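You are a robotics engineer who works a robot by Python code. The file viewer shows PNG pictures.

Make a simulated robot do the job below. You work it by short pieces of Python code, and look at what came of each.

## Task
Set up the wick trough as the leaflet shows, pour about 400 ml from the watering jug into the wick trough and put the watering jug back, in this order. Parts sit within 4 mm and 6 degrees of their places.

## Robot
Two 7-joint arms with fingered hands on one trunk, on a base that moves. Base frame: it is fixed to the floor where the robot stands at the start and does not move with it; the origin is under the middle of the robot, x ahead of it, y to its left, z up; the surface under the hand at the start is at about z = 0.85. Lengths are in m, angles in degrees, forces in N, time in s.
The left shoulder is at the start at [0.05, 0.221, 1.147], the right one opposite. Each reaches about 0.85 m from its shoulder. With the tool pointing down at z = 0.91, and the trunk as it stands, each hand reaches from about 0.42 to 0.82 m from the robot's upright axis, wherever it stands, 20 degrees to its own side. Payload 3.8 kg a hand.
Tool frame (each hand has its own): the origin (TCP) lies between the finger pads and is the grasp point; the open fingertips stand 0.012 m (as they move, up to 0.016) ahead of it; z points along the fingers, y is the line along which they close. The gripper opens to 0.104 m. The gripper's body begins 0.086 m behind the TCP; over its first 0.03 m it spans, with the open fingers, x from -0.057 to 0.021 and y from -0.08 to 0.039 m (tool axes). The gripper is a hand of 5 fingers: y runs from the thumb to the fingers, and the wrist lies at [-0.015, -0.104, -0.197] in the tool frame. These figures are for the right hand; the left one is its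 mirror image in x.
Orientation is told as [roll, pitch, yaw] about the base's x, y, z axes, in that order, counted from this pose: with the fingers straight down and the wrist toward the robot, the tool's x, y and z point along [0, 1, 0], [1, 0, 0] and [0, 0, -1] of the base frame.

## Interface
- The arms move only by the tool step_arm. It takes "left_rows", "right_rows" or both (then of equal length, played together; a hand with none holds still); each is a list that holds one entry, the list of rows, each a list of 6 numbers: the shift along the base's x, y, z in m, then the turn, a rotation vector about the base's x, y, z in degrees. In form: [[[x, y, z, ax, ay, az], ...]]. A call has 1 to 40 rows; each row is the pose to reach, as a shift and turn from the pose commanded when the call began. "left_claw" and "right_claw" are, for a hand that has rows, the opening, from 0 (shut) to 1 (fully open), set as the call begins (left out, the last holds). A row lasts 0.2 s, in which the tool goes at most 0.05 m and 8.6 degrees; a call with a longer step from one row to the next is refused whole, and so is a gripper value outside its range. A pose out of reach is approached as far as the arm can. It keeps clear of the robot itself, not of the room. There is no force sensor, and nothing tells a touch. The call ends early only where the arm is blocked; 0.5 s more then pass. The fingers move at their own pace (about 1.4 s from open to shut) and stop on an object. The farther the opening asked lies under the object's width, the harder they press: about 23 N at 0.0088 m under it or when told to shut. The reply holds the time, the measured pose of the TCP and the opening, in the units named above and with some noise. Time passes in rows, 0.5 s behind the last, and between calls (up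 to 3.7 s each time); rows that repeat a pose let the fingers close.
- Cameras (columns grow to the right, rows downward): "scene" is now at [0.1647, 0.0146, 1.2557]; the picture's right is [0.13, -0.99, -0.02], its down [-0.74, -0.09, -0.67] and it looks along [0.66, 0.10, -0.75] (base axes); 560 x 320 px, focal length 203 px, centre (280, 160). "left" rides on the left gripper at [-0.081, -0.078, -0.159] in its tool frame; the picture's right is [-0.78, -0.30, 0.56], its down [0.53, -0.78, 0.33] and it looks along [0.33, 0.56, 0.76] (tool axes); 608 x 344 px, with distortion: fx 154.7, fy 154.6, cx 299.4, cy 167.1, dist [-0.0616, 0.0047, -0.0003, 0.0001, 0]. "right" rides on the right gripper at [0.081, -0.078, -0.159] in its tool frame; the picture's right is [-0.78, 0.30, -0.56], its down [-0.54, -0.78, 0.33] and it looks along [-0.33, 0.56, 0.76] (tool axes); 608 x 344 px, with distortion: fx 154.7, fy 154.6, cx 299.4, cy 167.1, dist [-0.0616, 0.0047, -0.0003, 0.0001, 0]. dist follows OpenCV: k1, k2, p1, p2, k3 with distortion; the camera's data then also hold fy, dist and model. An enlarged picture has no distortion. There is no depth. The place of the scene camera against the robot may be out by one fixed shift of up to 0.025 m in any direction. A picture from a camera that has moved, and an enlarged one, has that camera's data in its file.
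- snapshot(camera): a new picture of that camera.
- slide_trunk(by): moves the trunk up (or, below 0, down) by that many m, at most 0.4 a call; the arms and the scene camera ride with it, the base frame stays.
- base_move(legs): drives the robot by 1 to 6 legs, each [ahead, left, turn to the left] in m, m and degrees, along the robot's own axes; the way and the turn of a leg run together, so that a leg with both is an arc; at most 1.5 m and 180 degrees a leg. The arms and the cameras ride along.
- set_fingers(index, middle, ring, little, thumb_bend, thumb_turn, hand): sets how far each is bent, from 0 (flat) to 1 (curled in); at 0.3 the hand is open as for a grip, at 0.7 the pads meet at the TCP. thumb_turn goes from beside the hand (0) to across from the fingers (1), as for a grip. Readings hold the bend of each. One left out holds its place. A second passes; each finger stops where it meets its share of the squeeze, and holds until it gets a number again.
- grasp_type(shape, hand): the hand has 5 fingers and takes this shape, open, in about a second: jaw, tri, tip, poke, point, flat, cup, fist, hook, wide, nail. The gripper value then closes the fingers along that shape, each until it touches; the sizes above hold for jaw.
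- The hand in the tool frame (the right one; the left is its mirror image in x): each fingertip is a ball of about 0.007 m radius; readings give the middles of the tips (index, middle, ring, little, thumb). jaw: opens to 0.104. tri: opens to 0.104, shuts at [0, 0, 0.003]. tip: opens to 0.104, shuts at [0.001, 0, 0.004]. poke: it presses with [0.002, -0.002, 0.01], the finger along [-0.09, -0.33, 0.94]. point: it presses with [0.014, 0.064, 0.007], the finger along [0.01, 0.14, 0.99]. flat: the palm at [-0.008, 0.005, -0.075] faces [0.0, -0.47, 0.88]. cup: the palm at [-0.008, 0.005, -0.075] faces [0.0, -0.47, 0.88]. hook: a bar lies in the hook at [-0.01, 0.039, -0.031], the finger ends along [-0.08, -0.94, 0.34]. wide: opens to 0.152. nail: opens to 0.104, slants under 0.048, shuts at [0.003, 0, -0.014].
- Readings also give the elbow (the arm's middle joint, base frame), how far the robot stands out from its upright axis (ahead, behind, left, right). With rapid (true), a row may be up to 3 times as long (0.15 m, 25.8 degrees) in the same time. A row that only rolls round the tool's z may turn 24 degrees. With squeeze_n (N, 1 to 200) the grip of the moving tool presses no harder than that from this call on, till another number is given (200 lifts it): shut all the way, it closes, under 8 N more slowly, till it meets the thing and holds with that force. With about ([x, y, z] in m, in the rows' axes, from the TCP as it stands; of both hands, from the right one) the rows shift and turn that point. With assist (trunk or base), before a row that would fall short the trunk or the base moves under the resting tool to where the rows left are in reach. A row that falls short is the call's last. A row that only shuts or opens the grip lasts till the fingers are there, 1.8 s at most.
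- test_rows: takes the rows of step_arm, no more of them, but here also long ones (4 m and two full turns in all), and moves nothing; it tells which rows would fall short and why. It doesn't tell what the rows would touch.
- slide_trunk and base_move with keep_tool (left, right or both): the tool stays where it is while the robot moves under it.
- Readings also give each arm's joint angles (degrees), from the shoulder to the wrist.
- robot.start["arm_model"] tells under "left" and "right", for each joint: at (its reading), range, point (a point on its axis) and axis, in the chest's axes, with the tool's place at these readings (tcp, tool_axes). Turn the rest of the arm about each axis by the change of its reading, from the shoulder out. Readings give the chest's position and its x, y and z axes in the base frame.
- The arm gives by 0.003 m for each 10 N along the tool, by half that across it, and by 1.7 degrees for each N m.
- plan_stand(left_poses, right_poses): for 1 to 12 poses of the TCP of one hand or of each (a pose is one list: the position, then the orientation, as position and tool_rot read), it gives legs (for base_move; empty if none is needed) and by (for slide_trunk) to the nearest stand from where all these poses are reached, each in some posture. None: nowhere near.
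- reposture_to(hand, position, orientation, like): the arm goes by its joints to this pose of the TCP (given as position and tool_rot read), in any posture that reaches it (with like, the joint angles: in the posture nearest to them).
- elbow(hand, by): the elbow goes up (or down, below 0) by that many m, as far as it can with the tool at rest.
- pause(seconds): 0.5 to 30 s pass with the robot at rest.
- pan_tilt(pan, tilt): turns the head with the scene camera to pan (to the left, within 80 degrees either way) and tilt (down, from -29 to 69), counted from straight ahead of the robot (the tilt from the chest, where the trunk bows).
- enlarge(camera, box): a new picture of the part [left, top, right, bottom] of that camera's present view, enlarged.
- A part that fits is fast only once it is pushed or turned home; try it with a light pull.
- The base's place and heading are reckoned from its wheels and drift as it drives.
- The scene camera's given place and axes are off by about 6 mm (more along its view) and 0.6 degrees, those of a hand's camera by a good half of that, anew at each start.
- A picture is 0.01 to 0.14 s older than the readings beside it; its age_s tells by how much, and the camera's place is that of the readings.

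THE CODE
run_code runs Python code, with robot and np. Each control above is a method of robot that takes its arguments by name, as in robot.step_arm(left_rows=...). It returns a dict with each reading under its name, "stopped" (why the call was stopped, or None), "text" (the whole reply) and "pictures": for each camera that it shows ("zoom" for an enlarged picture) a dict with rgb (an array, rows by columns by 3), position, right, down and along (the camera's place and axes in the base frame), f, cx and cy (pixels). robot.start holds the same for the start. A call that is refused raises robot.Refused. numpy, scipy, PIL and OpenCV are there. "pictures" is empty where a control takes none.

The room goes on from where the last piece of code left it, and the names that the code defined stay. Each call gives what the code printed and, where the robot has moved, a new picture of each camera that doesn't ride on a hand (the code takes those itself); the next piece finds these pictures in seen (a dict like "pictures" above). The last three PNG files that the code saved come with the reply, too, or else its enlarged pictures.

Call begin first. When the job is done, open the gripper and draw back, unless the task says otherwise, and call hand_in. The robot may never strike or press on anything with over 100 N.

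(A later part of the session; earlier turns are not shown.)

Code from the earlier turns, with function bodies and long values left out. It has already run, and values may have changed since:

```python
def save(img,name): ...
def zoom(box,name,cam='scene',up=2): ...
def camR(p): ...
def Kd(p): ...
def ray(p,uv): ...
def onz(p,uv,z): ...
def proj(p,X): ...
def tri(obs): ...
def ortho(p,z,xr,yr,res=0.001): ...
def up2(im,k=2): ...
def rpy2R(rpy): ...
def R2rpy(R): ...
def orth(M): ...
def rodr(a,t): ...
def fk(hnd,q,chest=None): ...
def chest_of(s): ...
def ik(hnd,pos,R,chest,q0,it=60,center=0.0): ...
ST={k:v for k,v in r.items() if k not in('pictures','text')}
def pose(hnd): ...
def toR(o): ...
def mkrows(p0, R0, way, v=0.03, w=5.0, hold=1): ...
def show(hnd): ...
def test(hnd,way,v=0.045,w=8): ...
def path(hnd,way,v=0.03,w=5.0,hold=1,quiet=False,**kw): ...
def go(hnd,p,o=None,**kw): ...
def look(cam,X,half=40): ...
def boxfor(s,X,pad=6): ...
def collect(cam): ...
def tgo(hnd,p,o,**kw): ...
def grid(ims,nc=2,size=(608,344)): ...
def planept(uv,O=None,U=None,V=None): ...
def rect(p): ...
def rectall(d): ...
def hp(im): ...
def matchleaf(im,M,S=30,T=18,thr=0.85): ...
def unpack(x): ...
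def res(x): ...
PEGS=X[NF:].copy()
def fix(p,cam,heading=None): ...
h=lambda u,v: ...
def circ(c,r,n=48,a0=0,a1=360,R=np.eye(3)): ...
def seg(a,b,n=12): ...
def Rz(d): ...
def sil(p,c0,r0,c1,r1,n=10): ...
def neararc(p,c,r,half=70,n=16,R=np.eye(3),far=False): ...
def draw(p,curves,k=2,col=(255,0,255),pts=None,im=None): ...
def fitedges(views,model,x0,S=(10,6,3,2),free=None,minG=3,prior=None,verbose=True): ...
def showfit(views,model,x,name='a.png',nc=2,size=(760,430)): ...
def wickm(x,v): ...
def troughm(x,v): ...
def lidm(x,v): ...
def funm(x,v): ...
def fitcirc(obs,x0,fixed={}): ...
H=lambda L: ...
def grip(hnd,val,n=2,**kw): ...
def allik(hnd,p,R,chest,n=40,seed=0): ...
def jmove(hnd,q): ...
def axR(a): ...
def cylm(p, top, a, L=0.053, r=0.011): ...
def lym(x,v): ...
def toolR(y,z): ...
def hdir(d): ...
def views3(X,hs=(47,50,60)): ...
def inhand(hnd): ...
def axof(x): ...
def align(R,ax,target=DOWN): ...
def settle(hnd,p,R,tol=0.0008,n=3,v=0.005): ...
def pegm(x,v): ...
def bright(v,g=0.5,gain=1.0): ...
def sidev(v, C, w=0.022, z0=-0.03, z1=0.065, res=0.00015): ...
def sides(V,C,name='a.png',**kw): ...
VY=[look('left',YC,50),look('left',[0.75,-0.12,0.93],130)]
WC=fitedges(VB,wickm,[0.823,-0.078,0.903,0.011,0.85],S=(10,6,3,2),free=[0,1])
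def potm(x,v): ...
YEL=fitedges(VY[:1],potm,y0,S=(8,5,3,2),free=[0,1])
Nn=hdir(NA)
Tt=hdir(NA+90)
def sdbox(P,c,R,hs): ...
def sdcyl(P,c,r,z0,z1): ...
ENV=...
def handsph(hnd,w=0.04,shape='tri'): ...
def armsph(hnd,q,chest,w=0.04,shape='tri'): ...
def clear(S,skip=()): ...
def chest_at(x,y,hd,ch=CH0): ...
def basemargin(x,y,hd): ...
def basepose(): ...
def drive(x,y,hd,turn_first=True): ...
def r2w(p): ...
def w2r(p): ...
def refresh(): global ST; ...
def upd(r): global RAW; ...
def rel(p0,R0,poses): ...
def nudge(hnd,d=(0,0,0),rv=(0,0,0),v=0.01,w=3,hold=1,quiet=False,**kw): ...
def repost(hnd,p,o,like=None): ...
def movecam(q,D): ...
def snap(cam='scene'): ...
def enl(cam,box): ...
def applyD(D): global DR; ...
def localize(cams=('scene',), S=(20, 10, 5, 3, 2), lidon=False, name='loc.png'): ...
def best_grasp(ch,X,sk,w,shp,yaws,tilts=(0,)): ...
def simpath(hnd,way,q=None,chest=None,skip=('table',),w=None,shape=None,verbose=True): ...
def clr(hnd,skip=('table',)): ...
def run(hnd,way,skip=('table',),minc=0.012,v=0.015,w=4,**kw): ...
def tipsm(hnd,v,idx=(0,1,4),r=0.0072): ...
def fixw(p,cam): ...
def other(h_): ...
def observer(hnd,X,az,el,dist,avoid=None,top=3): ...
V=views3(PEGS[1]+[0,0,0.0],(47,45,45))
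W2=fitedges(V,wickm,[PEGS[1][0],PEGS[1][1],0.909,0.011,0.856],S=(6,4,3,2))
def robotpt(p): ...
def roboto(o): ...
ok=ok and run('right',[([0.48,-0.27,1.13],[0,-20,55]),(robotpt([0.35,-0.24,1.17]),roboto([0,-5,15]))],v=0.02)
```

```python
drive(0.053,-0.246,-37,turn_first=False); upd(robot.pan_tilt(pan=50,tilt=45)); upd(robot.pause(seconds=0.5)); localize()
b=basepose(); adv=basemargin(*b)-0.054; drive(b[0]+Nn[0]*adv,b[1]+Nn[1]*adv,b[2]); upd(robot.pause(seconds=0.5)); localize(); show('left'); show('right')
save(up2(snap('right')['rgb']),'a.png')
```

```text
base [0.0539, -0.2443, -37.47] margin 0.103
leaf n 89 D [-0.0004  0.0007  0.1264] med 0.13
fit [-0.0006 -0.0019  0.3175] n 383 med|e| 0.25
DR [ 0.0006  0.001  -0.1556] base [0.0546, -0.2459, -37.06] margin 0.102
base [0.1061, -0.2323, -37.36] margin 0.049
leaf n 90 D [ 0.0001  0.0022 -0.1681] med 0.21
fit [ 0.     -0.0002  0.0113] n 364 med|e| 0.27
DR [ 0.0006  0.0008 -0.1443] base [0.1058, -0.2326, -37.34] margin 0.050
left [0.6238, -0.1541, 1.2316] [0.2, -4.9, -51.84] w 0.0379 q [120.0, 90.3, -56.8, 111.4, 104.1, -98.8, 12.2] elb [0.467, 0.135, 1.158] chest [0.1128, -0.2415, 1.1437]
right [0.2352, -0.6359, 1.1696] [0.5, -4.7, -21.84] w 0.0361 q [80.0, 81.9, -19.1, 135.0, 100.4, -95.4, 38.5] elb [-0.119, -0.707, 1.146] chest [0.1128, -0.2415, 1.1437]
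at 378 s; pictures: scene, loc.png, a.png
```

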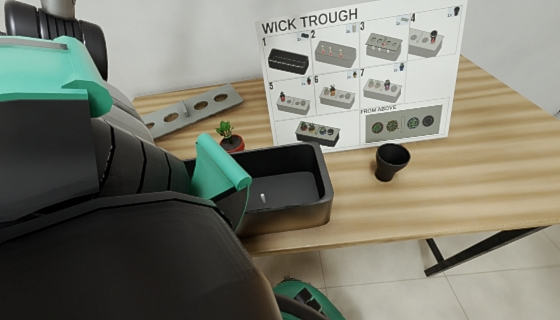

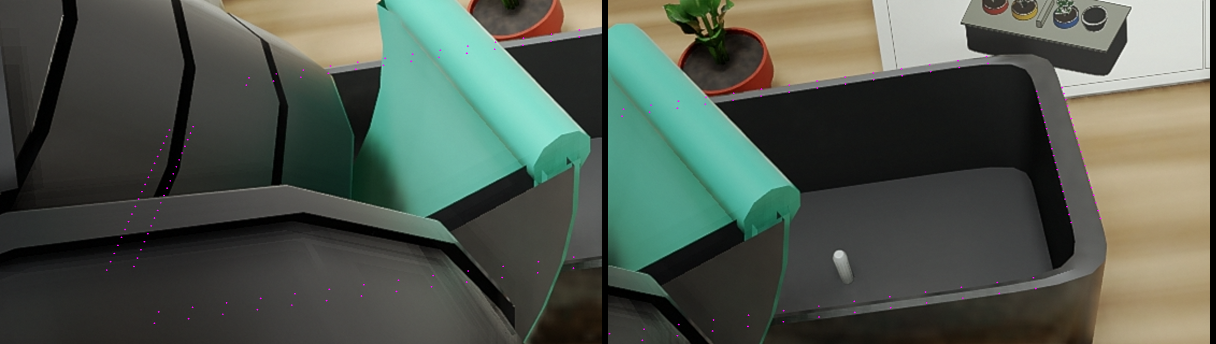

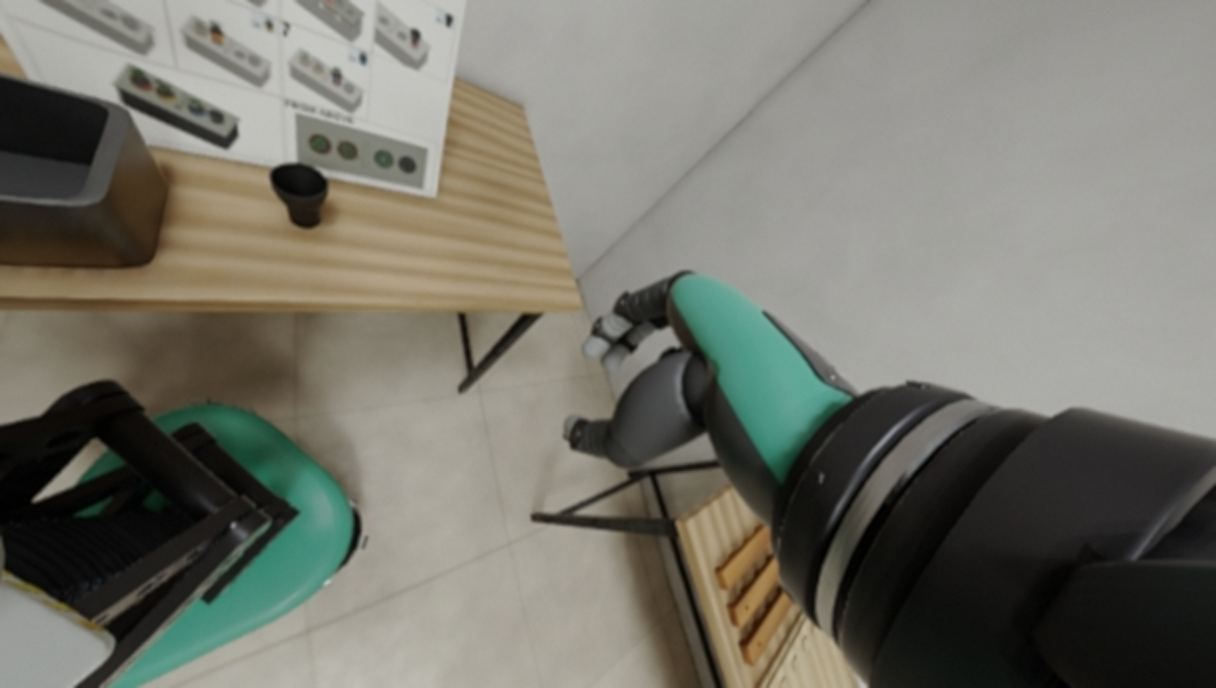

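```python
def fing(hnd,**kw):
    r=upd(robot.set_fingers(hand=hnd,**kw)); print(hnd,ST[hnd+'_shape'],'w',ST[hnd+'_width'],'bend',ST[hnd+'_bend'],'tips',ST[hnd+'_fingertips']); return r
ok=run('left',[([0.66,0.06,1.18],[0,0,-75])],v=0.02)
grip('left',0.75,4)
fing('left',ring=0.22,little=0.22)
fing('left',index=0.5,middle=0.5,thumb_bend=0.5)
fing('left',index=0.4,middle=0.4,thumb_bend=0.4)
p,R=pose('left'); save(grid([look('scene',p+[0,0,0.03],80)['rgb'],look('left',p,110)['rgb']],2,(760,430)),'a.png')
```

```text
[0.66 0.06 1.18] [  0.  -0. -75.] err 0.0001 q [ 106.  105.  -51.   82.  116. -113.  -45.] elb [0.41 0.17 1.15] clear 0.049 jug 30
left [0.659, 0.0578, 1.1788] [-0.1, -0.1, -75.04] w 0.0379 q [116.9, 103.1, -58.0, 81.9, 112.8, -115.8, -43.1] elb [0.42, 0.167, 1.137] chest [0.1122, -0.2425, 1.1409]
clear now 0.048 jug 30
left w 0.0774 bend [0.4, 0.4, 0.95, 0.96, 0.4, 0.99] tips [[-0.009, 0.0462, 0.004], [0.009, 0.0457, 0.0037], [0.0243, -0.0073, -0.0559], [0.0361, -0.0076, -0.0619], [0.0, -0.047, 0.0025]]
left fingers w 0.0784 bend [0.4, 0.4, 0.86, 0.88, 0.4, 0.99] tips [[-0.009, 0.0462, 0.004], [0.009, 0.0457, 0.0037], [0.0272, -0.0022, -0.0395], [0.0386, -0.0059, -0.0489], [0.0, -0.047, 0.0025]]
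left fingers w 0.0529 bend [0.5, 0.5, 0.73, 0.76, 0.52, 0.99] tips [[-0.0062, 0.0331, 0.0043], [0.0113, 0.0336, 0.0043], [0.0272, 0.0143, -0.0216], [0.0382, 0.0081, -0.0329], [-0.0025, -0.0343, 0.0025]]
left fingers w 0.0782 bend [0.4, 0.4, 0.52, 0.65, 0.41, 0.99] tips [[-0.0059, 0.0451, 0.0039], [0.011, 0.0461, 0.004], [0.0284, 0.0347, -0.0103], [0.0402, 0.0231, -0.023], [0.0, -0.0464, 0.0031]]
at 387 s; pictures: scene, a.png
```

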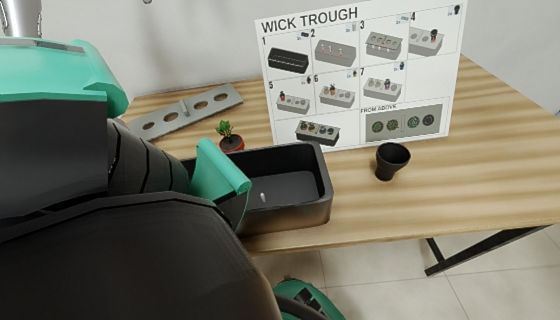

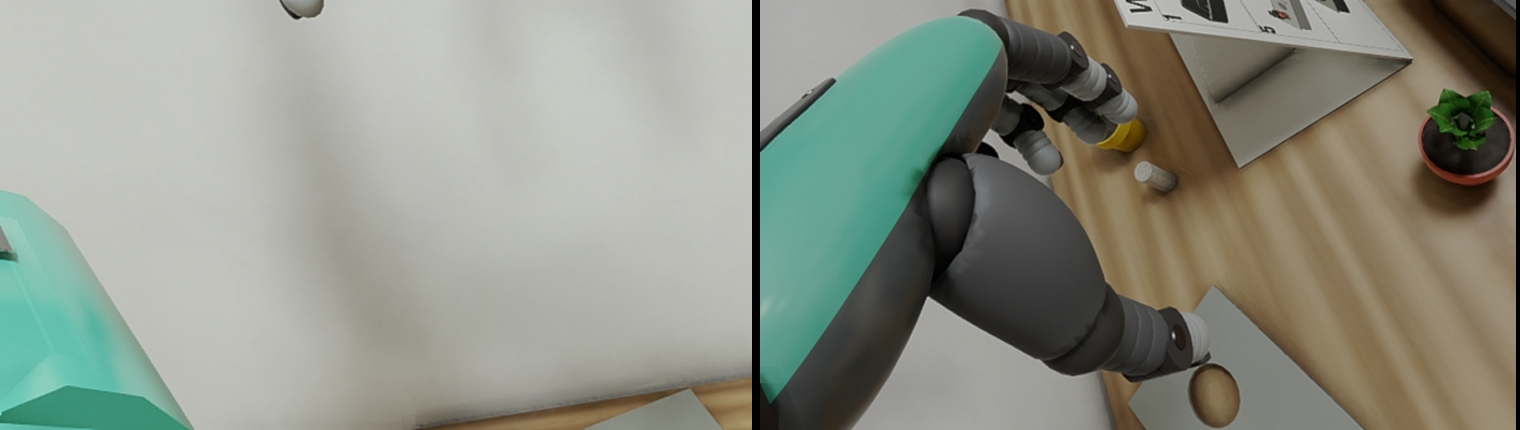

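```python
upd(robot.grasp_type(shape='jaw',hand='left')); grip('left',0.78,4,squeeze_n=10)
oY=[0,0,-83]
ok=run('left',[([0.80,0.0,1.10],[0,0,-83]),([0.855,-0.10,1.04],oY),([YEL[0],YEL[1],1.01],oY)],skip=('table','wB','yel'),v=0.012)
print(test('left',[([YEL[0],YEL[1],0.911],oY)])['text']); simpath('left',[([YEL[0],YEL[1],0.911],oY)],skip=('table','wB','yel'))
upd(robot.pause(seconds=0.5))
V=[look('left',[*YEL[:2],0.91],60)]
Y2=fitedges(V,potm,YEL,S=(10,6,3,2),free=[0,1]); Y3=fitedges(V,potm,Y2,S=(4,3,2))
s=snap('left'); save(grid([draw(V[0],potm(Y2,V[0])),s['rgb']],2,(760,430)),'a.png')
```

```text
left w 0.0814 bend [0.39, 0.39, 0.39, 0.39, 0.38, 0.99] tips [[-0.0057, 0.0482, 0.0043], [0.0108, 0.0461, 0.0031], [0.0287, 0.0481, 0.0005], [0.0435, 0.0493, -0.0149], [-0.0006, -0.0482, 0.0026]]
[0.8 0.  1.1] [  0.  -0. -83.] err 0.0002 q [ 103.   81.  -59.   52.  105. -106.  -65.] elb [0.51 0.09 1.16] clear 0.025 bracket 0
[ 0.855 -0.1    1.04 ] [  0.  -0. -83.] err 0.0002 q [ 97.  68. -62.  44. 105. -94. -65.] elb [0.54 0.04 1.15] clear 0.052 wall 0
[ 0.863 -0.153  1.01 ] [  0.  -0. -83.] err 0.0001 q [ 94.  64. -63.  46. 106. -88. -63.] elb [0.55 0.02 1.13] clear 0.050 leaf 40
left [0.8006, 0.0029, 1.1014] [-0.1, -0.1, -82.94] w 0.0814 q [107.4, 81.4, -64.6, 51.9, 106.5, -105.8, -65.7] elb [0.506, 0.094, 1.159] chest [0.1122, -0.2424, 1.1409]
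left [0.8551, -0.1013, 1.0388] [-0.1, 0.0, -82.94] w 0.0814 q [102.0, 69.1, -71.4, 45.5, 110.1, -92.1, -65.5] elb [0.542, 0.04, 1.154] chest [0.1123, -0.2426, 1.141]
left [0.8635, -0.1521, 1.0103] [0.4, 0.2, -82.84] w 0.0814 q [97.6, 65.5, -71.3, 47.5, 110.5, -85.7, -62.9] elb [0.548, 0.023, 1.142] chest [0.1122, -0.2425, 1.141]
clear now 0.055 leaf 40
every row is in reach
left fingertips at the last pose, as now bent (base frame): [[0.863, -0.201, 0.907], [0.88, -0.198, 0.907], [0.897, -0.197, 0.911], [0.912, -0.196, 0.926], [0.857, -0.105, 0.908]]
[ 0.863 -0.153  0.911] [  0.  -0. -83.] err 0.0001 q [ 85.  66. -72.  48. 117. -75. -69.] elb [0.54 0.03 1.11] clear 0.026 wC 11
fit [ 0.8648 -0.1498  0.913 ] n 58 med|e| 0.61
fit [ 0.8661 -0.1508  0.9076] n 84 med|e| 0.25
at 399 s; pictures: scene, a.png
```

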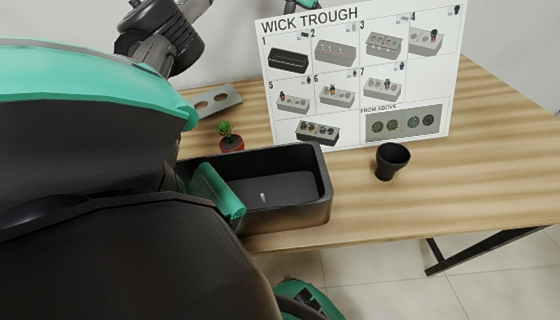

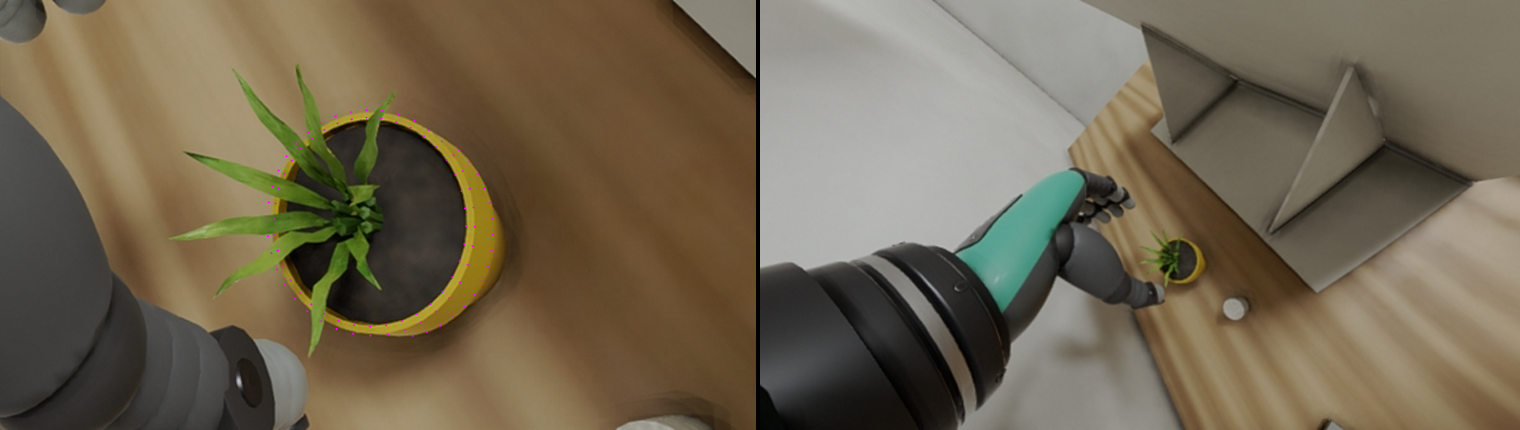

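```python
go('left',[0.865,-0.150,0.955],oY,v=0.007); upd(robot.pause(seconds=0.5))
V2=[look('left',[*YEL[:2],0.91],70)]
def potm2(x,v):
    cx,cy,zt,rt,ri,hc=x
    return [neararc(v,[cx,cy,zt],rt,85,24,far=True),circ([cx,cy,zt],ri,40),neararc(v,[cx,cy,zt-hc],rt,60)]
Y4=fitedges(V+V2+VY[:1],potm2,[0.865,-0.150,0.912,0.030,0.0278,0.016],S=(6,4,3,2))
Y5=fitedges(V+V2,potm2,Y4,S=(4,3,2))
save(grid([draw(v,potm2(Y5,v)+tipsm('left',v)) for v in V+V2+VY[:1]],2,(760,430)),'a.png')
```

```text
left [0.8646, -0.1503, 0.9555] [-0.2, 0.1, -82.94] w 0.0814 q [89.8, 66.3, -70.4, 47.9, 113.3, -80.5, -66.3] elb [0.55, 0.025, 1.122] chest [0.1122, -0.2426, 1.141]
fit [ 0.8636 -0.1489  0.915   0.0292  0.0272  0.0183] n 202 med|e| 0.46
fit [ 0.8632 -0.1486  0.9159  0.029   0.027   0.0182] n 144 med|e| 0.29
at 401 s; pictures: scene, a.png
```

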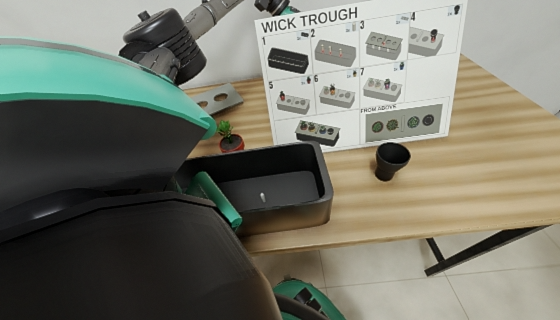

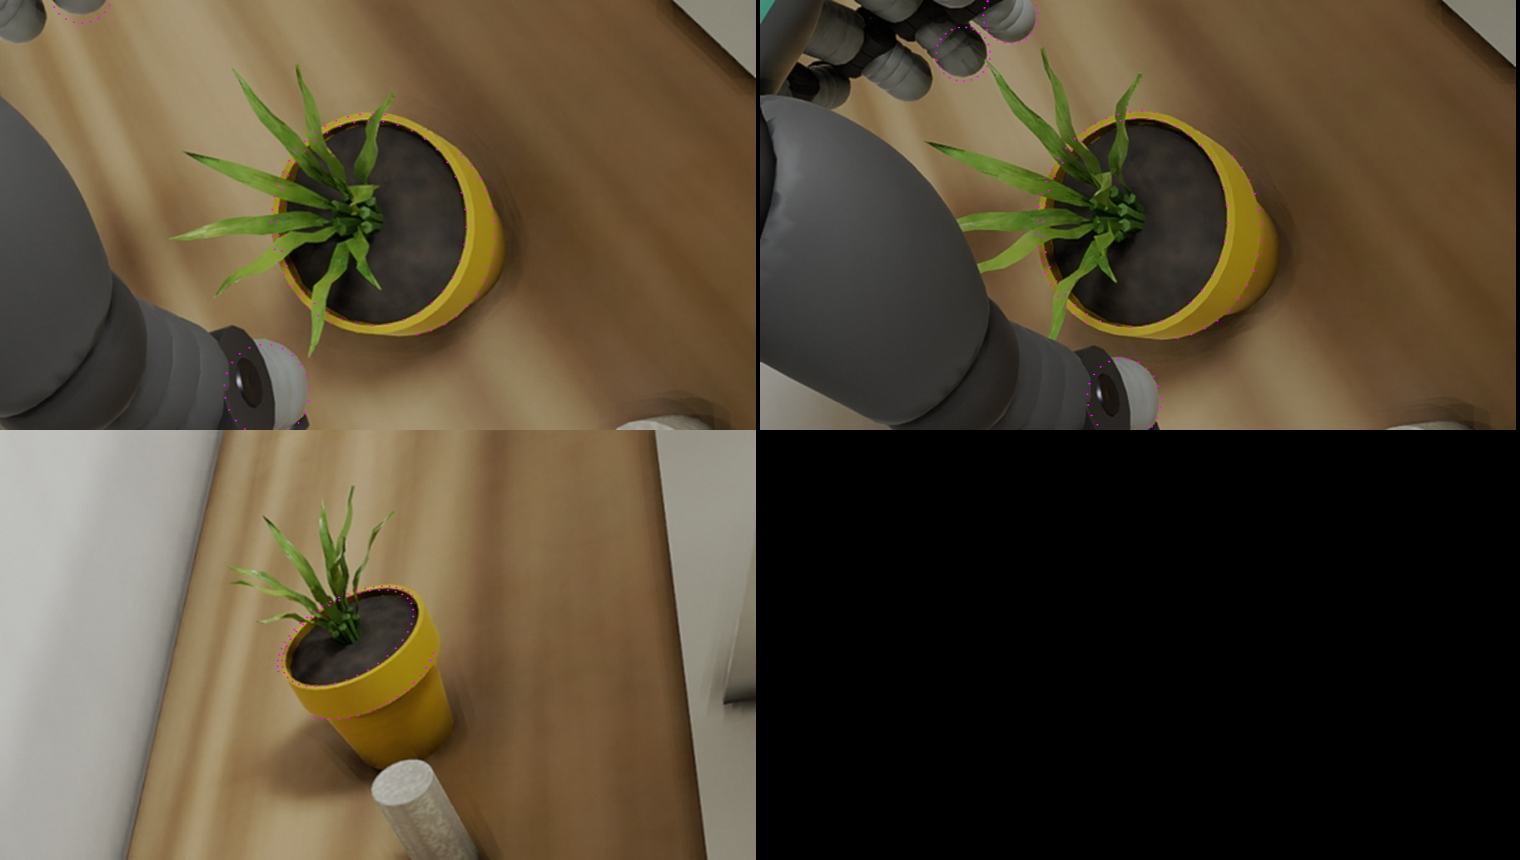

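```python
tp=np.array([0.862,-0.1482,0.9115])
go('left',tp,oY,v=0.005); settle('left',tp,oY); clr('left',('table','wB','yel'))
z0=look('left',[*YEL[:2],0.91],85)
fing('left',index=0.62,middle=0.62,thumb_bend=0.62); upd(robot.pause(seconds=1.0)); print(ST['left_bend'],ST['left_fingertips'])
z1=look('left',[*YEL[:2],0.91],85)
save(grid([draw(v,potm2(Y4,v)+tipsm('left',v)) for v in (z0,z1)],2,(760,430)),'a.png')
```

```text
left [0.8606, -0.1488, 0.9104] [-0.2, 0.2, -83.04] w 0.0814 q [83.3, 67.3, -69.7, 49.5, 115.8, -75.8, -68.8] elb [0.544, 0.033, 1.106] chest [0.1122, -0.2425, 1.141]
left [0.8616, -0.148, 0.9122] [-0.2, 0.1, -83.04] w 0.0814 q [83.3, 67.4, -69.5, 49.6, 115.7, -76.0, -68.7] elb [0.543, 0.033, 1.108] chest [0.1122, -0.2425, 1.141]
clear now 0.020 wC 11
left fingers w 0.0523 bend [0.46, 0.46, 0.39, 0.39, 0.63, 0.99] tips [[-0.0069, 0.0366, 0.0053], [0.0119, 0.0363, 0.0059], [0.0287, 0.0481, 0.0005], [0.0435, 0.0493, -0.0149], [-0.003, -0.0297, 0.0059]]
[0.47, 0.47, 0.39, 0.39, 0.62, 0.99] [[-0.0064, 0.0362, 0.0062], [0.0117, 0.0377, 0.0048], [0.0287, 0.0481, 0.0005], [0.0435, 0.0493, -0.0149], [-0.002, -0.0305, 0.006]]
at 408 s; pictures: scene, a.png
```

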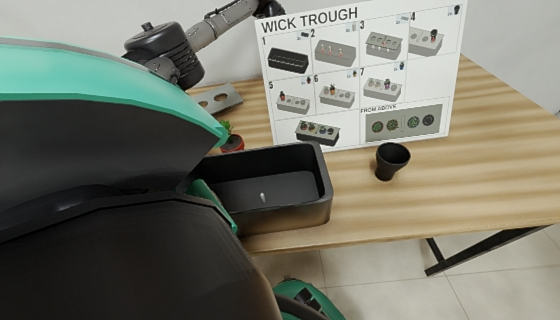

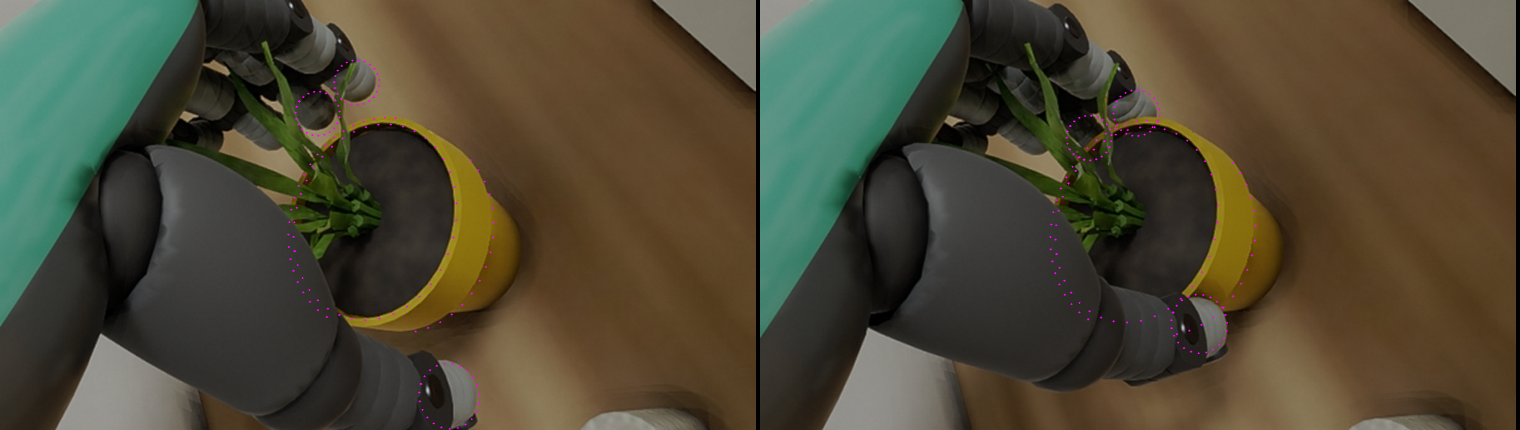

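```python
fing('left',index=0.7,middle=0.7,thumb_bend=0.7)
nudge('left',[0,0,0.015],v=0.003,hold=2); print(ST['left_bend'],ST['left_fingertips'])
z1=look('left',[*YEL[:2],0.92],85)
nudge('left',[0,0,0.02],v=0.004,hold=2); upd(robot.pause(seconds=1.0)); print(ST['left_bend'],ST['left_fingertips'])
z2=look('left',[*YEL[:2],0.94],85)
def potin(hnd):
    def m(x,v):
        S=v['ST']; p=np.array(S[hnd+'_position']); R=rpy2R(S[hnd+'_tool_rot']); a=R@axof(x); c_=p+R@x[:3]; A=axR(a)
        return [neararc(v,c_,0.0293,85,24,R=A,far=True),circ(c_,0.0272,40,R=A),neararc(v,c_+a*0.018,0.0293,60,R=A),neararc(v,c_+a*0.0645,0.019,50,R=A)]
    return m
IP=np.array([0.0015,0.001,-0.003,0,0])
save(grid([draw(v,potin('left')(IP,v)+tipsm('left',v)) for v in (z1,z2)],2,(760,430)),'a.png')
```

```text
left fingers w 0.0524 bend [0.46, 0.47, 0.39, 0.39, 0.37, 0.99] tips [[-0.0064, 0.0362, 0.0062], [0.0117, 0.0377, 0.0048], [0.0287, 0.0481, 0.0005], [0.0435, 0.0493, -0.0149], [-0.0003, -0.0309, 0.0057]]
left [0.8619, -0.1475, 0.9277] [0.3, 0.2, -83.14] w 0.0524 q [84.8, 67.9, -68.9, 50.5, 114.4, -77.1, -67.5] elb [0.542, 0.037, 1.115] chest [0.1122, -0.2425, 1.141]
[0.47, 0.47, 0.39, 0.39, 0.37, 1.0] [[-0.0064, 0.0362, 0.0062], [0.0117, 0.0377, 0.0048], [0.0287, 0.0481, 0.0005], [0.0435, 0.0493, -0.0149], [-0.0003, -0.0309, 0.0057]]
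left [0.8622, -0.1473, 0.9485] [0.2, 0.2, -83.14] w 0.0524 q [87.3, 67.5, -69.3, 50.0, 113.5, -79.0, -66.4] elb [0.545, 0.035, 1.121] chest [0.1138, -0.2423, 1.1464]
[0.47, 0.47, 0.39, 0.39, 0.37, 1.0] [[-0.0064, 0.0362, 0.0062], [0.0117, 0.0377, 0.0048], [0.0287, 0.0481, 0.0005], [0.0435, 0.0493, -0.0149], [-0.0003, -0.0309, 0.0057]]
at 413 s; pictures: scene, a.png
```

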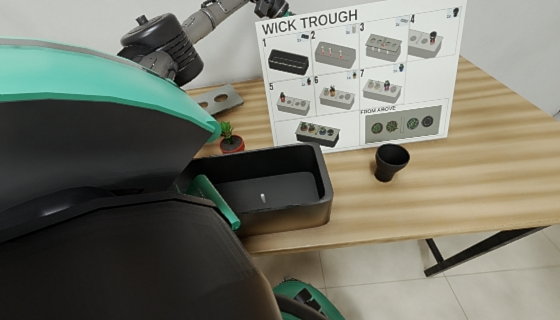

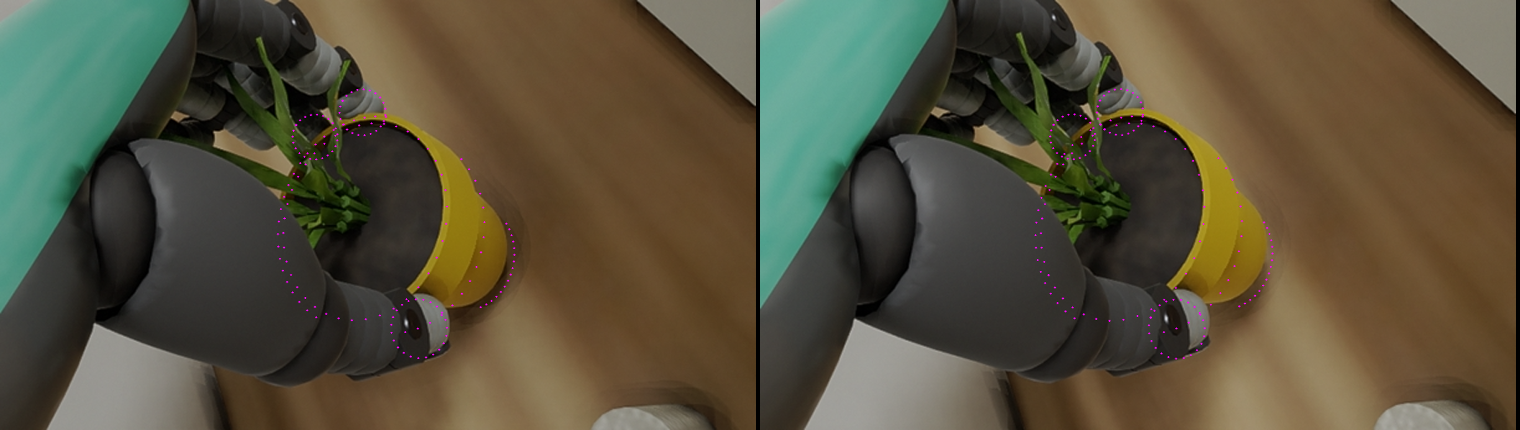

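```python
ENV.pop('wB'); SY=np.array([0.575,0.105])
oS=[0,0,-55]
way=[([0.86,-0.14,1.0],oY),([0.83,-0.02,1.03],oY),([0.68,0.09,1.05],[0,0,-65]),([SY[0],SY[1],1.02],oS)]
simpath('left',way+[([SY[0],SY[1],0.911],oS)],skip=('table','yel'))
print(test('left',way+[([SY[0],SY[1],0.911],oS)])['text'])
```

```text
[ 0.86 -0.14  1.  ] [  0.  -0. -83.] err 0.0002 q [ 94.  68. -68.  49. 111. -85. -64.] elb [0.55 0.03 1.14] clear 0.040 leaf 9
[ 0.83 -0.02  1.03] [  0.  -0. -83.] err 0.0001 q [ 96.  80. -67.  50. 112. -95. -71.] elb [0.51 0.09 1.15] clear 0.054 wall 0
[0.68 0.09 1.05] [  0.   0. -65.] err 0.0001 q [ 94. 122. -71.  91. 124. -85. -56.] elb [0.33 0.2  1.16] clear 0.059 wall 0
[0.575 0.105 1.02 ] [ -0.   0. -55.] err 0.0001 q [111. 145. -78. 114. 116. -86. -46.] elb [0.22 0.19 1.1 ] clear 0.034 jug 36
[0.575 0.105 0.911] [  0.   0. -55.] err 0.0145 q [ 57. 145. -91. 114. 162. -44. -90.] elb [0.26 0.16 1.29] clear -0.037 jug 37
every row is in reach
left fingertips at the last pose, as now bent (base frame): [[0.589, 0.072, 0.904], [0.605, 0.082, 0.905], [0.624, 0.082, 0.91], [0.637, 0.09, 0.925], [0.555, 0.13, 0.904]]
at 413 s; pictures: scene
```

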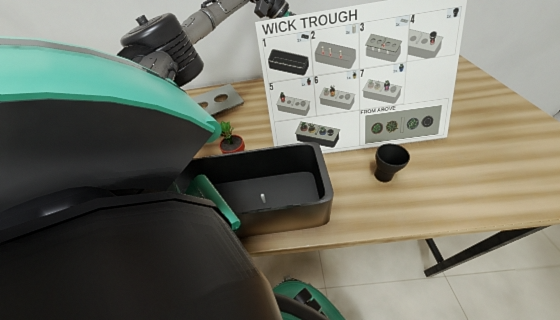

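```python
SY=np.array([0.662,0.025]); oS=[0,0,-45]
way=[([0.86,-0.14,1.0],oY),([0.83,-0.02,1.02],oY),([0.74,0.05,1.02],[0,0,-65]),([SY[0],SY[1],0.98],oS)]
c_=simpath('left',way+[([SY[0],SY[1],0.911],oS)],skip=('table','yel'))
t=test('left',way+[([SY[0],SY[1],0.911],oS)])['text']; print(t)
if c_>0.03 and t.startswith('every'):
    for wp in way: go('left',*wp,v=0.012,w=3); clr('left',('table','yel'))
    go('left',[SY[0],SY[1],0.922],oS,v=0.006); clr('left',('table','yel')); upd(robot.pause(seconds=0.5))
    V=[look('scene',[*SY,0.9],47),look('left',[*SY,0.915],85)]
    IP2=fitedges(V,potin('left'),IP,S=(8,5,3,2)); showfit(V,potin('left'),IP2)
```

```text
[ 0.86 -0.14  1.  ] [  0.  -0. -83.] err 0.0002 q [ 94.  68. -68.  49. 111. -85. -64.] elb [0.55 0.03 1.14] clear 0.040 leaf 9
[ 0.83 -0.02  1.02] [  0.  -0. -83.] err 0.0002 q [ 94.  81. -67.  51. 113. -93. -72.] elb [0.51 0.09 1.15] clear 0.054 wall 0
[0.74 0.05 1.02] [  0.   0. -65.] err 0.0001 q [ 90. 112. -72.  84. 122. -78. -55.] elb [0.39 0.18 1.16] clear 0.060 wall 0
[0.662 0.025 0.98 ] [  0.   0. -45.] err 0.0000 q [ 87. 133. -79. 116. 115. -55. -29.] elb [0.28 0.2  1.18] clear 0.071 jug 36
[0.662 0.025 0.911] [  0.   0. -45.] err 0.0001 q [ 87. 131. -91. 116. 112. -45. -33.] elb [0.29 0.2  1.17] clear 0.066 red 8
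every row is in reach
left fingertips at the last pose, as now bent (base frame): [[0.681, -0.005, 0.904], [0.695, 0.008, 0.905], [0.715, 0.011, 0.91], [0.726, 0.021, 0.925], [0.638, 0.047, 0.904]]
left [0.8599, -0.1415, 0.9986] [-0.2, -0.1, -82.94] w 0.0524 q [93.1, 67.0, -67.2, 48.3, 110.0, -85.8, -63.9] elb [0.546, 0.031, 1.138] chest [0.1138, -0.2424, 1.1464]
clear now 0.057 wall 0
left [0.8302, -0.018, 1.0206] [-0.2, -0.2, -82.94] w 0.0524 q [91.7, 80.1, -63.1, 50.2, 112.1, -94.5, -71.5] elb [0.508, 0.09, 1.143] chest [0.1137, -0.2422, 1.1464]
clear now 0.053 wall 0
left [0.7388, 0.0488, 1.0203] [0.4, 0.1, -64.94] w 0.0524 q [91.9, 111.6, -73.1, 84.9, 121.0, -78.4, -54.3] elb [0.388, 0.183, 1.155] chest [0.1143, -0.2425, 1.1421]
clear now 0.062 jug 36
left [0.6631, 0.0257, 0.9803] [0.0, -0.2, -45.44] w 0.0521 q [91.4, 132.3, -80.8, 115.8, 113.1, -57.9, -29.0] elb [0.283, 0.202, 1.167] chest [0.1131, -0.2424, 1.1453]
clear now 0.074 jug 36
left [0.6617, 0.0248, 0.9213] [0.0, -0.1, -44.94] w 0.0521 q [90.9, 132.0, -90.5, 116.6, 110.5, -48.8, -31.4] elb [0.284, 0.204, 1.165] chest [0.1132, -0.2425, 1.1453]
clear now 0.068 red 8
fit [ 0.0021  0.0017 -0.0007  1.7393  0.6794] n 136 med|e| 0.36
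at 426 s; pictures: scene, a.png
```

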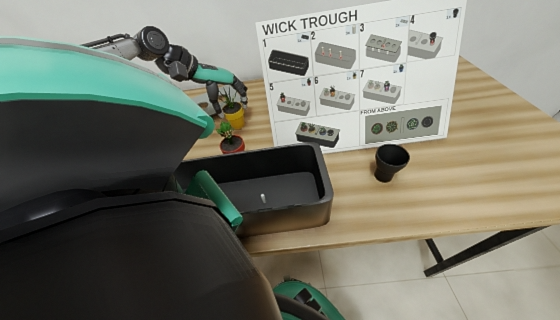

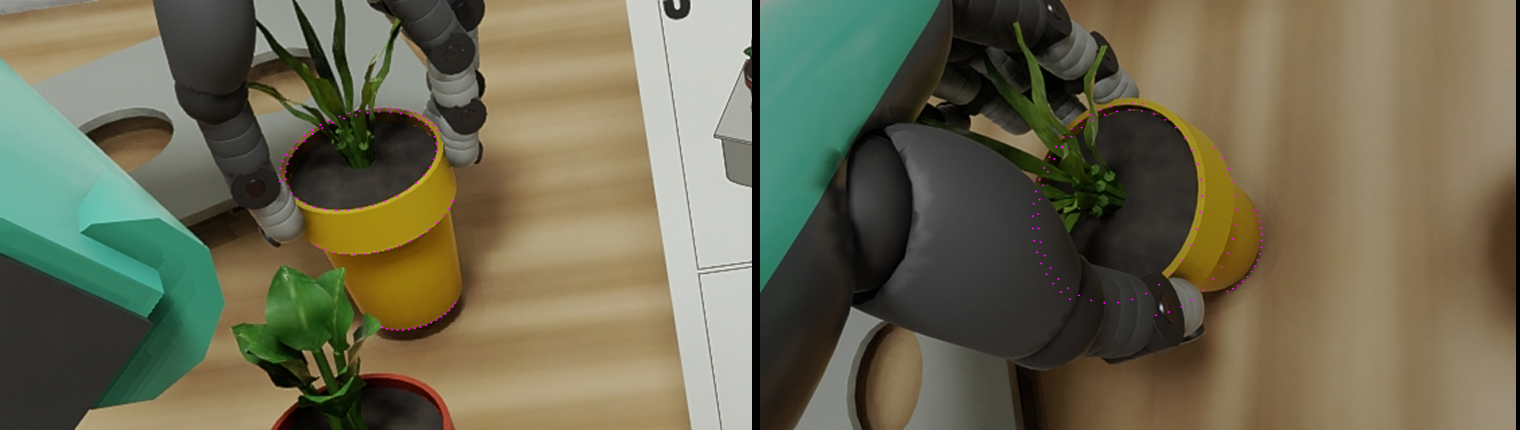

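```python
nudge('left',[0,0,-0.0095],v=0.002,hold=2)
z0=look('scene',[*SY,0.9],47)
fing('left',index=0.38,middle=0.38,thumb_bend=0.37); upd(robot.pause(seconds=0.5)); print(ST['left_fingertips'])
z1=look('scene',[*SY,0.9],47)
if ST['left_width']>0.074:
    nudge('left',[0,0,0.04],v=0.006); nudge('left',[0,0,0.07],v=0.012); upd(robot.pause(seconds=0.5))
    V=[look('scene',[*SY,0.9],47),look('left',[*SY,0.91],60)]
    Y=fitedges(V,potm2,[*SY,0.915,0.0293,0.0272,0.018],S=(10,6,3,2),free=[0,1,2]); YEL=Y[:3]
    save(grid([z0['rgb'],z1['rgb']]+[draw(v,potm2(Y,v)) for v in V],2,(760,430)),'a.png')
else: save(grid([z0['rgb'],z1['rgb']],2,(760,430)),'a.png')
```

```text
left [0.6625, 0.0271, 0.9137] [0.0, -0.1, -44.94] w 0.0521 q [90.9, 131.7, -91.9, 116.2, 110.3, -47.6, -32.0] elb [0.288, 0.204, 1.159] chest [0.1132, -0.2425, 1.1453]
left fingers w 0.0849 bend [0.38, 0.38, 0.39, 0.39, 0.37, 1.0] tips [[-0.006, 0.0489, 0.0044], [0.0105, 0.0475, 0.0046], [0.0287, 0.0481, 0.0005], [0.0435, 0.0493, -0.0149], [0.0022, -0.0512, 0.0037]]
[[-0.006, 0.0489, 0.0044], [0.0112, 0.0494, 0.0042], [0.0287, 0.0481, 0.0005], [0.0435, 0.0493, -0.0149], [0.0022, -0.0512, 0.0037]]
left [0.6599, 0.0242, 0.9529] [0.0, -0.1, -44.94] w 0.085 q [90.4, 132.8, -85.1, 116.9, 112.1, -53.0, -29.9] elb [0.282, 0.203, 1.169] chest [0.113, -0.2425, 1.1453]
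left [0.6614, 0.0254, 1.0221] [0.0, -0.1, -44.94] w 0.085 q [90.6, 132.0, -73.2, 114.7, 115.2, -63.6, -26.3] elb [0.285, 0.201, 1.171] chest [0.1129, -0.2432, 1.1447]
fit [0.6654 0.0262 0.914  0.0293 0.0272 0.018 ] n 124 med|e| 0.37
at 433 s; pictures: scene, a.png
```

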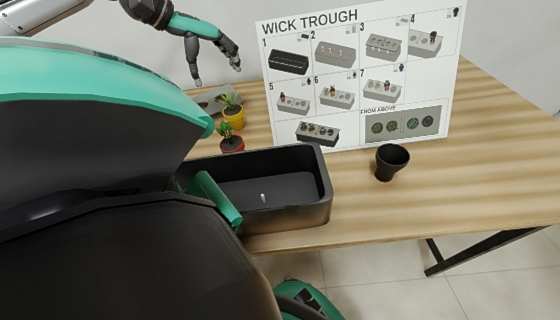

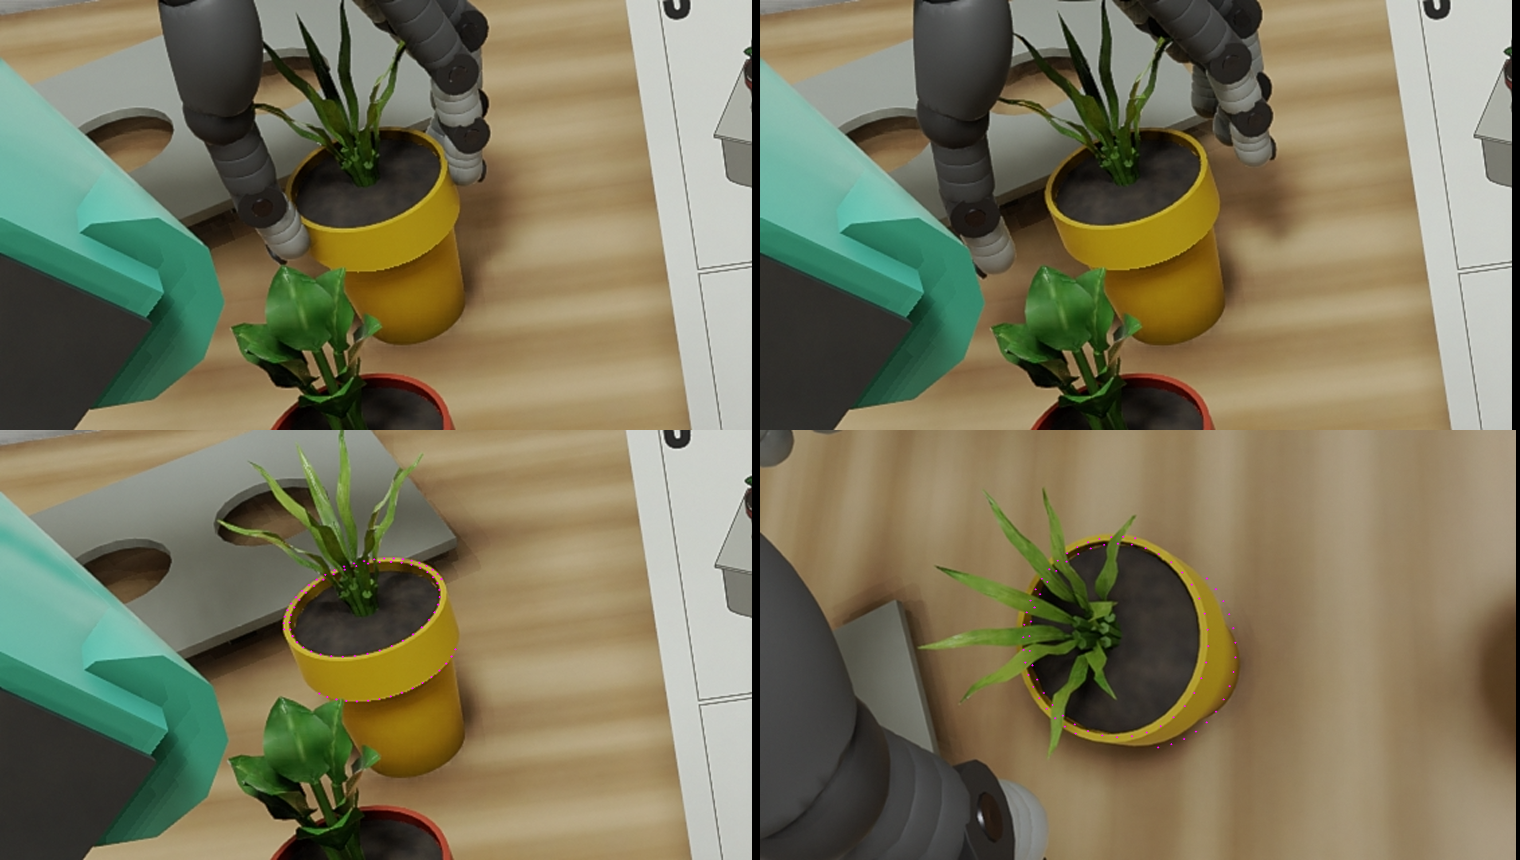

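```python
go('left',[0.70,0.04,1.06],[0,0,-60],v=0.012)
upd(robot.grasp_type(shape='tri',hand='left')); grip('left',0.42,5)
oC=[0,0,-80]
ok=run('left',[([0.80,-0.02,1.04],oC),([WC[0],WC[1],0.98],oC)],v=0.012)
if ok:
    go('left',[WC[0],WC[1],0.93],oC,v=0.006); upd(robot.pause(seconds=0.5))
    V=[look('left',[*WC[:2],0.90],60)]
    WC=fitedges(V,wickm,[WC[0],WC[1],0.9025,0.011,0.85],S=(12,8,5,3,2),free=[0,1],minG=1)
    save(draw(V[0],wickm(WC,V[0])+tipsm('left',V[0])),'a.png')
```

```text
left [0.6998, 0.0398, 1.0603] [-0.2, 0.2, -60.04] w 0.085 q [90.7, 118.8, -66.8, 95.5, 121.1, -78.8, -43.4] elb [0.349, 0.192, 1.167] chest [0.1128, -0.2431, 1.1448]
left w 0.043 bend [0.53, 0.54, 0.95, 0.96, 0.54, 1.0] tips [[-0.0085, 0.0288, 0.0037], [0.0085, 0.029, 0.0043], [0.0249, -0.0069, -0.0553], [0.0366, -0.0082, -0.0609], [0.0, -0.0296, 0.0028]]
[ 0.8  -0.02  1.04] [ -0.  -0. -80.] err 0.0001 q [ 90.  89. -62.  64. 116. -91. -63.] elb [0.48 0.12 1.15] clear 0.066 leaf 17
[ 0.821 -0.078  0.98 ] [  0.   0. -80.] err 0.0002 q [ 84.  84. -67.  65. 117. -80. -62.] elb [0.5  0.1  1.14] clear 0.053 leaf 9
left [0.8006, -0.021, 1.0385] [-0.1, 0.2, -79.94] w 0.043 q [88.4, 88.5, -61.0, 64.4, 115.1, -91.0, -62.7] elb [0.482, 0.119, 1.146] chest [0.113, -0.2432, 1.1448]
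left [0.8216, -0.0758, 0.9816] [0.0, 0.2, -79.94] w 0.043 q [82.5, 83.7, -64.0, 65.7, 116.5, -80.4, -62.0] elb [0.497, 0.102, 1.135] chest [0.1129, -0.2431, 1.1448]
clear now 0.054 leaf 9
left [0.8194, -0.0801, 0.93] [0.0, -0.2, -79.94] w 0.043 q [75.9, 84.5, -66.4, 66.8, 121.2, -72.8, -66.1] elb [0.495, 0.106, 1.126] chest [0.1129, -0.2431, 1.1448]
fit [ 0.823  -0.0778  0.9025  0.011   0.85  ] n 51 med|e| 0.48
at 447 s; pictures: scene, a.png
```

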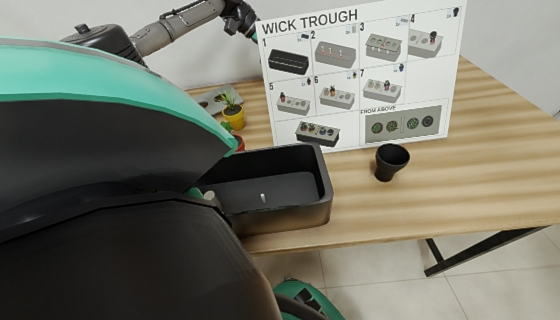

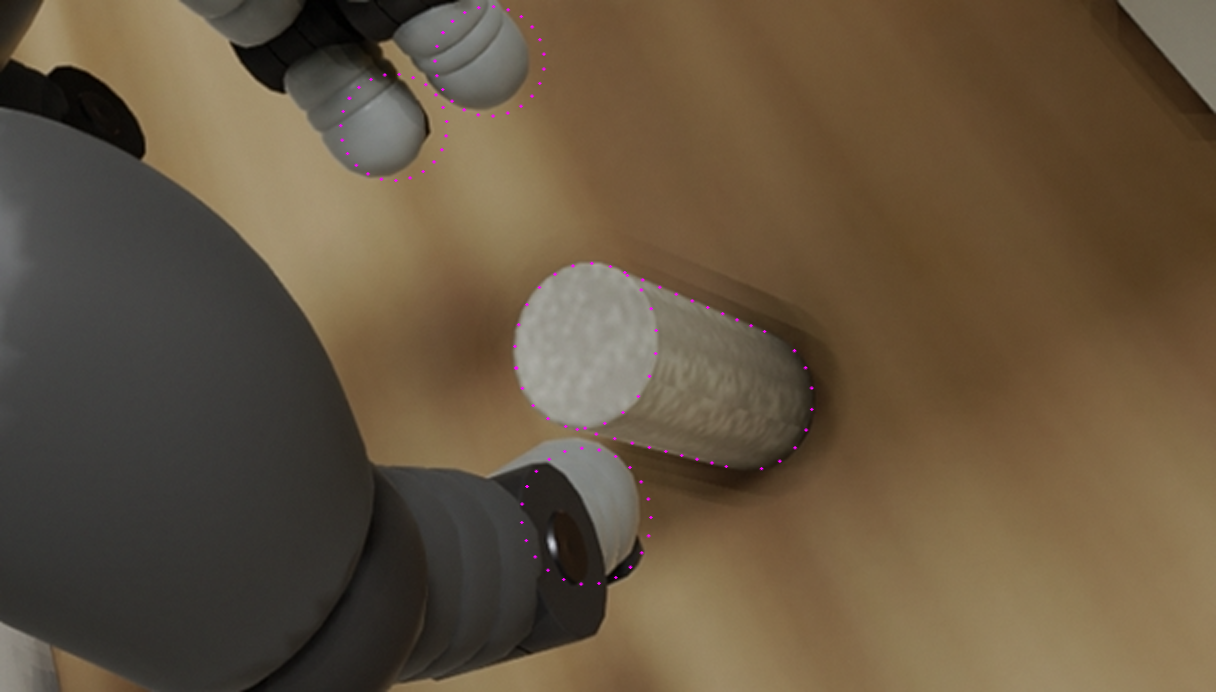

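```python
tp=np.array([WC[0],WC[1],0.8945])-rpy2R(oC)@[0.0007,0.001,0]
go('left',tp+[0,0,0.02],oC,v=0.004); go('left',tp,oC,v=0.004); settle('left',tp,oC)
z0=look('left',[*WC[:2],0.89],60)
grip('left',0.0,8,squeeze_n=7); grip('left',0.0,3,squeeze_n=15)
nudge('left',[0,0,0.05],v=0.006); upd(robot.pause(seconds=0.5))
p,R=pose('left'); V=[look('left',p-[0,0,0.015],60)]
IH=fitedges(V,inhand('left'),[0,0.002,-0.008,0,0],S=(8,5,3,2),minG=1.5,free=[0,1,3,4])
save(grid([z0['rgb']]+[draw(v,inhand('left')(IH,v)) for v in V],2,(700,400)),'a.png')
if 0.009<ST['left_width']<0.022:
    ok=run('left',[([0.80,-0.01,1.06],oC),([0.68,0.06,1.17],[0,-5,-65]),([0.63,-0.08,1.23],[0,-5,-55])],skip=('table','wC'),v=0.018)
```

```text
left [0.8233, -0.0757, 0.9134] [0.0, -0.2, -79.94] w 0.043 q [74.1, 83.9, -67.0, 65.3, 122.5, -71.4, -68.3] elb [0.499, 0.102, 1.125] chest [0.1128, -0.2431, 1.1448]
left [0.8208, -0.0777, 0.8973] [0.0, 0.3, -79.84] w 0.043 q [72.2, 83.6, -67.7, 65.6, 123.2, -69.3, -69.1] elb [0.5, 0.103, 1.123] chest [0.1128, -0.2431, 1.1448]
left [0.8214, -0.0761, 0.8925] [0.0, -0.2, -80.04] w 0.043 q [71.6, 83.6, -67.7, 64.8, 124.2, -69.1, -70.3] elb [0.498, 0.102, 1.12] chest [0.1129, -0.243, 1.1448]
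left w 0.0149 bend [0.65, 0.65, 1.0, 1.0, 0.63, 1.0] tips [[-0.0092, 0.0138, 0.0042], [0.0089, 0.0127, 0.0033], [0.0245, -0.0053, -0.0652], [0.0368, -0.0065, -0.0704], [-0.0001, -0.0153, 0.0026]]
left w 0.0137 bend [0.65, 0.66, 1.0, 1.0, 0.64, 1.0] tips [[-0.0085, 0.0126, 0.0032], [0.0099, 0.0131, 0.0029], [0.0256, -0.0042, -0.0652], [0.0368, -0.0065, -0.0704], [-0.001, -0.0148, 0.0029]]
left [0.822, -0.0762, 0.9432] [0.0, -0.2, -80.04] w 0.0138 q [76.0, 83.9, -63.7, 65.3, 119.8, -75.5, -65.6] elb [0.5, 0.105, 1.129] chest [0.1128, -0.2432, 1.1448]
fit [ 0.0011  0.0025 -0.008   1.9649 -1.1357] n 66 med|e| 0.38
[ 0.8  -0.01  1.06] [ -0.   0. -80.] err 0.0001 q [ 87.  87. -55.  61. 112. -96. -63.] elb [0.49 0.12 1.15] clear 0.052 leaf 9
[0.68 0.06 1.17] [ -0.  -5. -65.] err 0.0001 q [ 93. 113. -49.  84. 123. -98. -43.] elb [0.37 0.19 1.17] clear 0.032 bracket 0
[ 0.63 -0.08  1.23] [ -0.  -5. -55.] err 0.0001 q [ 88. 106. -30. 106. 117. -93.  -6.] elb [0.4  0.17 1.18] clear 0.076 bracket 0
left [0.7997, -0.0113, 1.0599] [0.0, -0.2, -80.04] w 0.0124 q [85.6, 87.1, -52.8, 61.3, 112.3, -95.7, -62.8] elb [0.487, 0.117, 1.148] chest [0.1128, -0.2431, 1.1448]
left [0.6817, 0.0603, 1.1712] [0.2, -5.1, -65.34] w 0.0134 q [99.0, 110.7, -51.3, 83.3, 119.4, -100.4, -42.1] elb [0.387, 0.18, 1.157] chest [0.1141, -0.2423, 1.1435]
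left [0.6284, -0.0788, 1.2281] [0.1, -4.9, -54.94] w 0.0122 q [95.4, 103.9, -35.5, 106.2, 114.0, -96.4, -3.9] elb [0.408, 0.173, 1.165] chest [0.1138, -0.2423, 1.1435]
clear now 0.075 jug 30
at 467 s; pictures: scene, a.png
```

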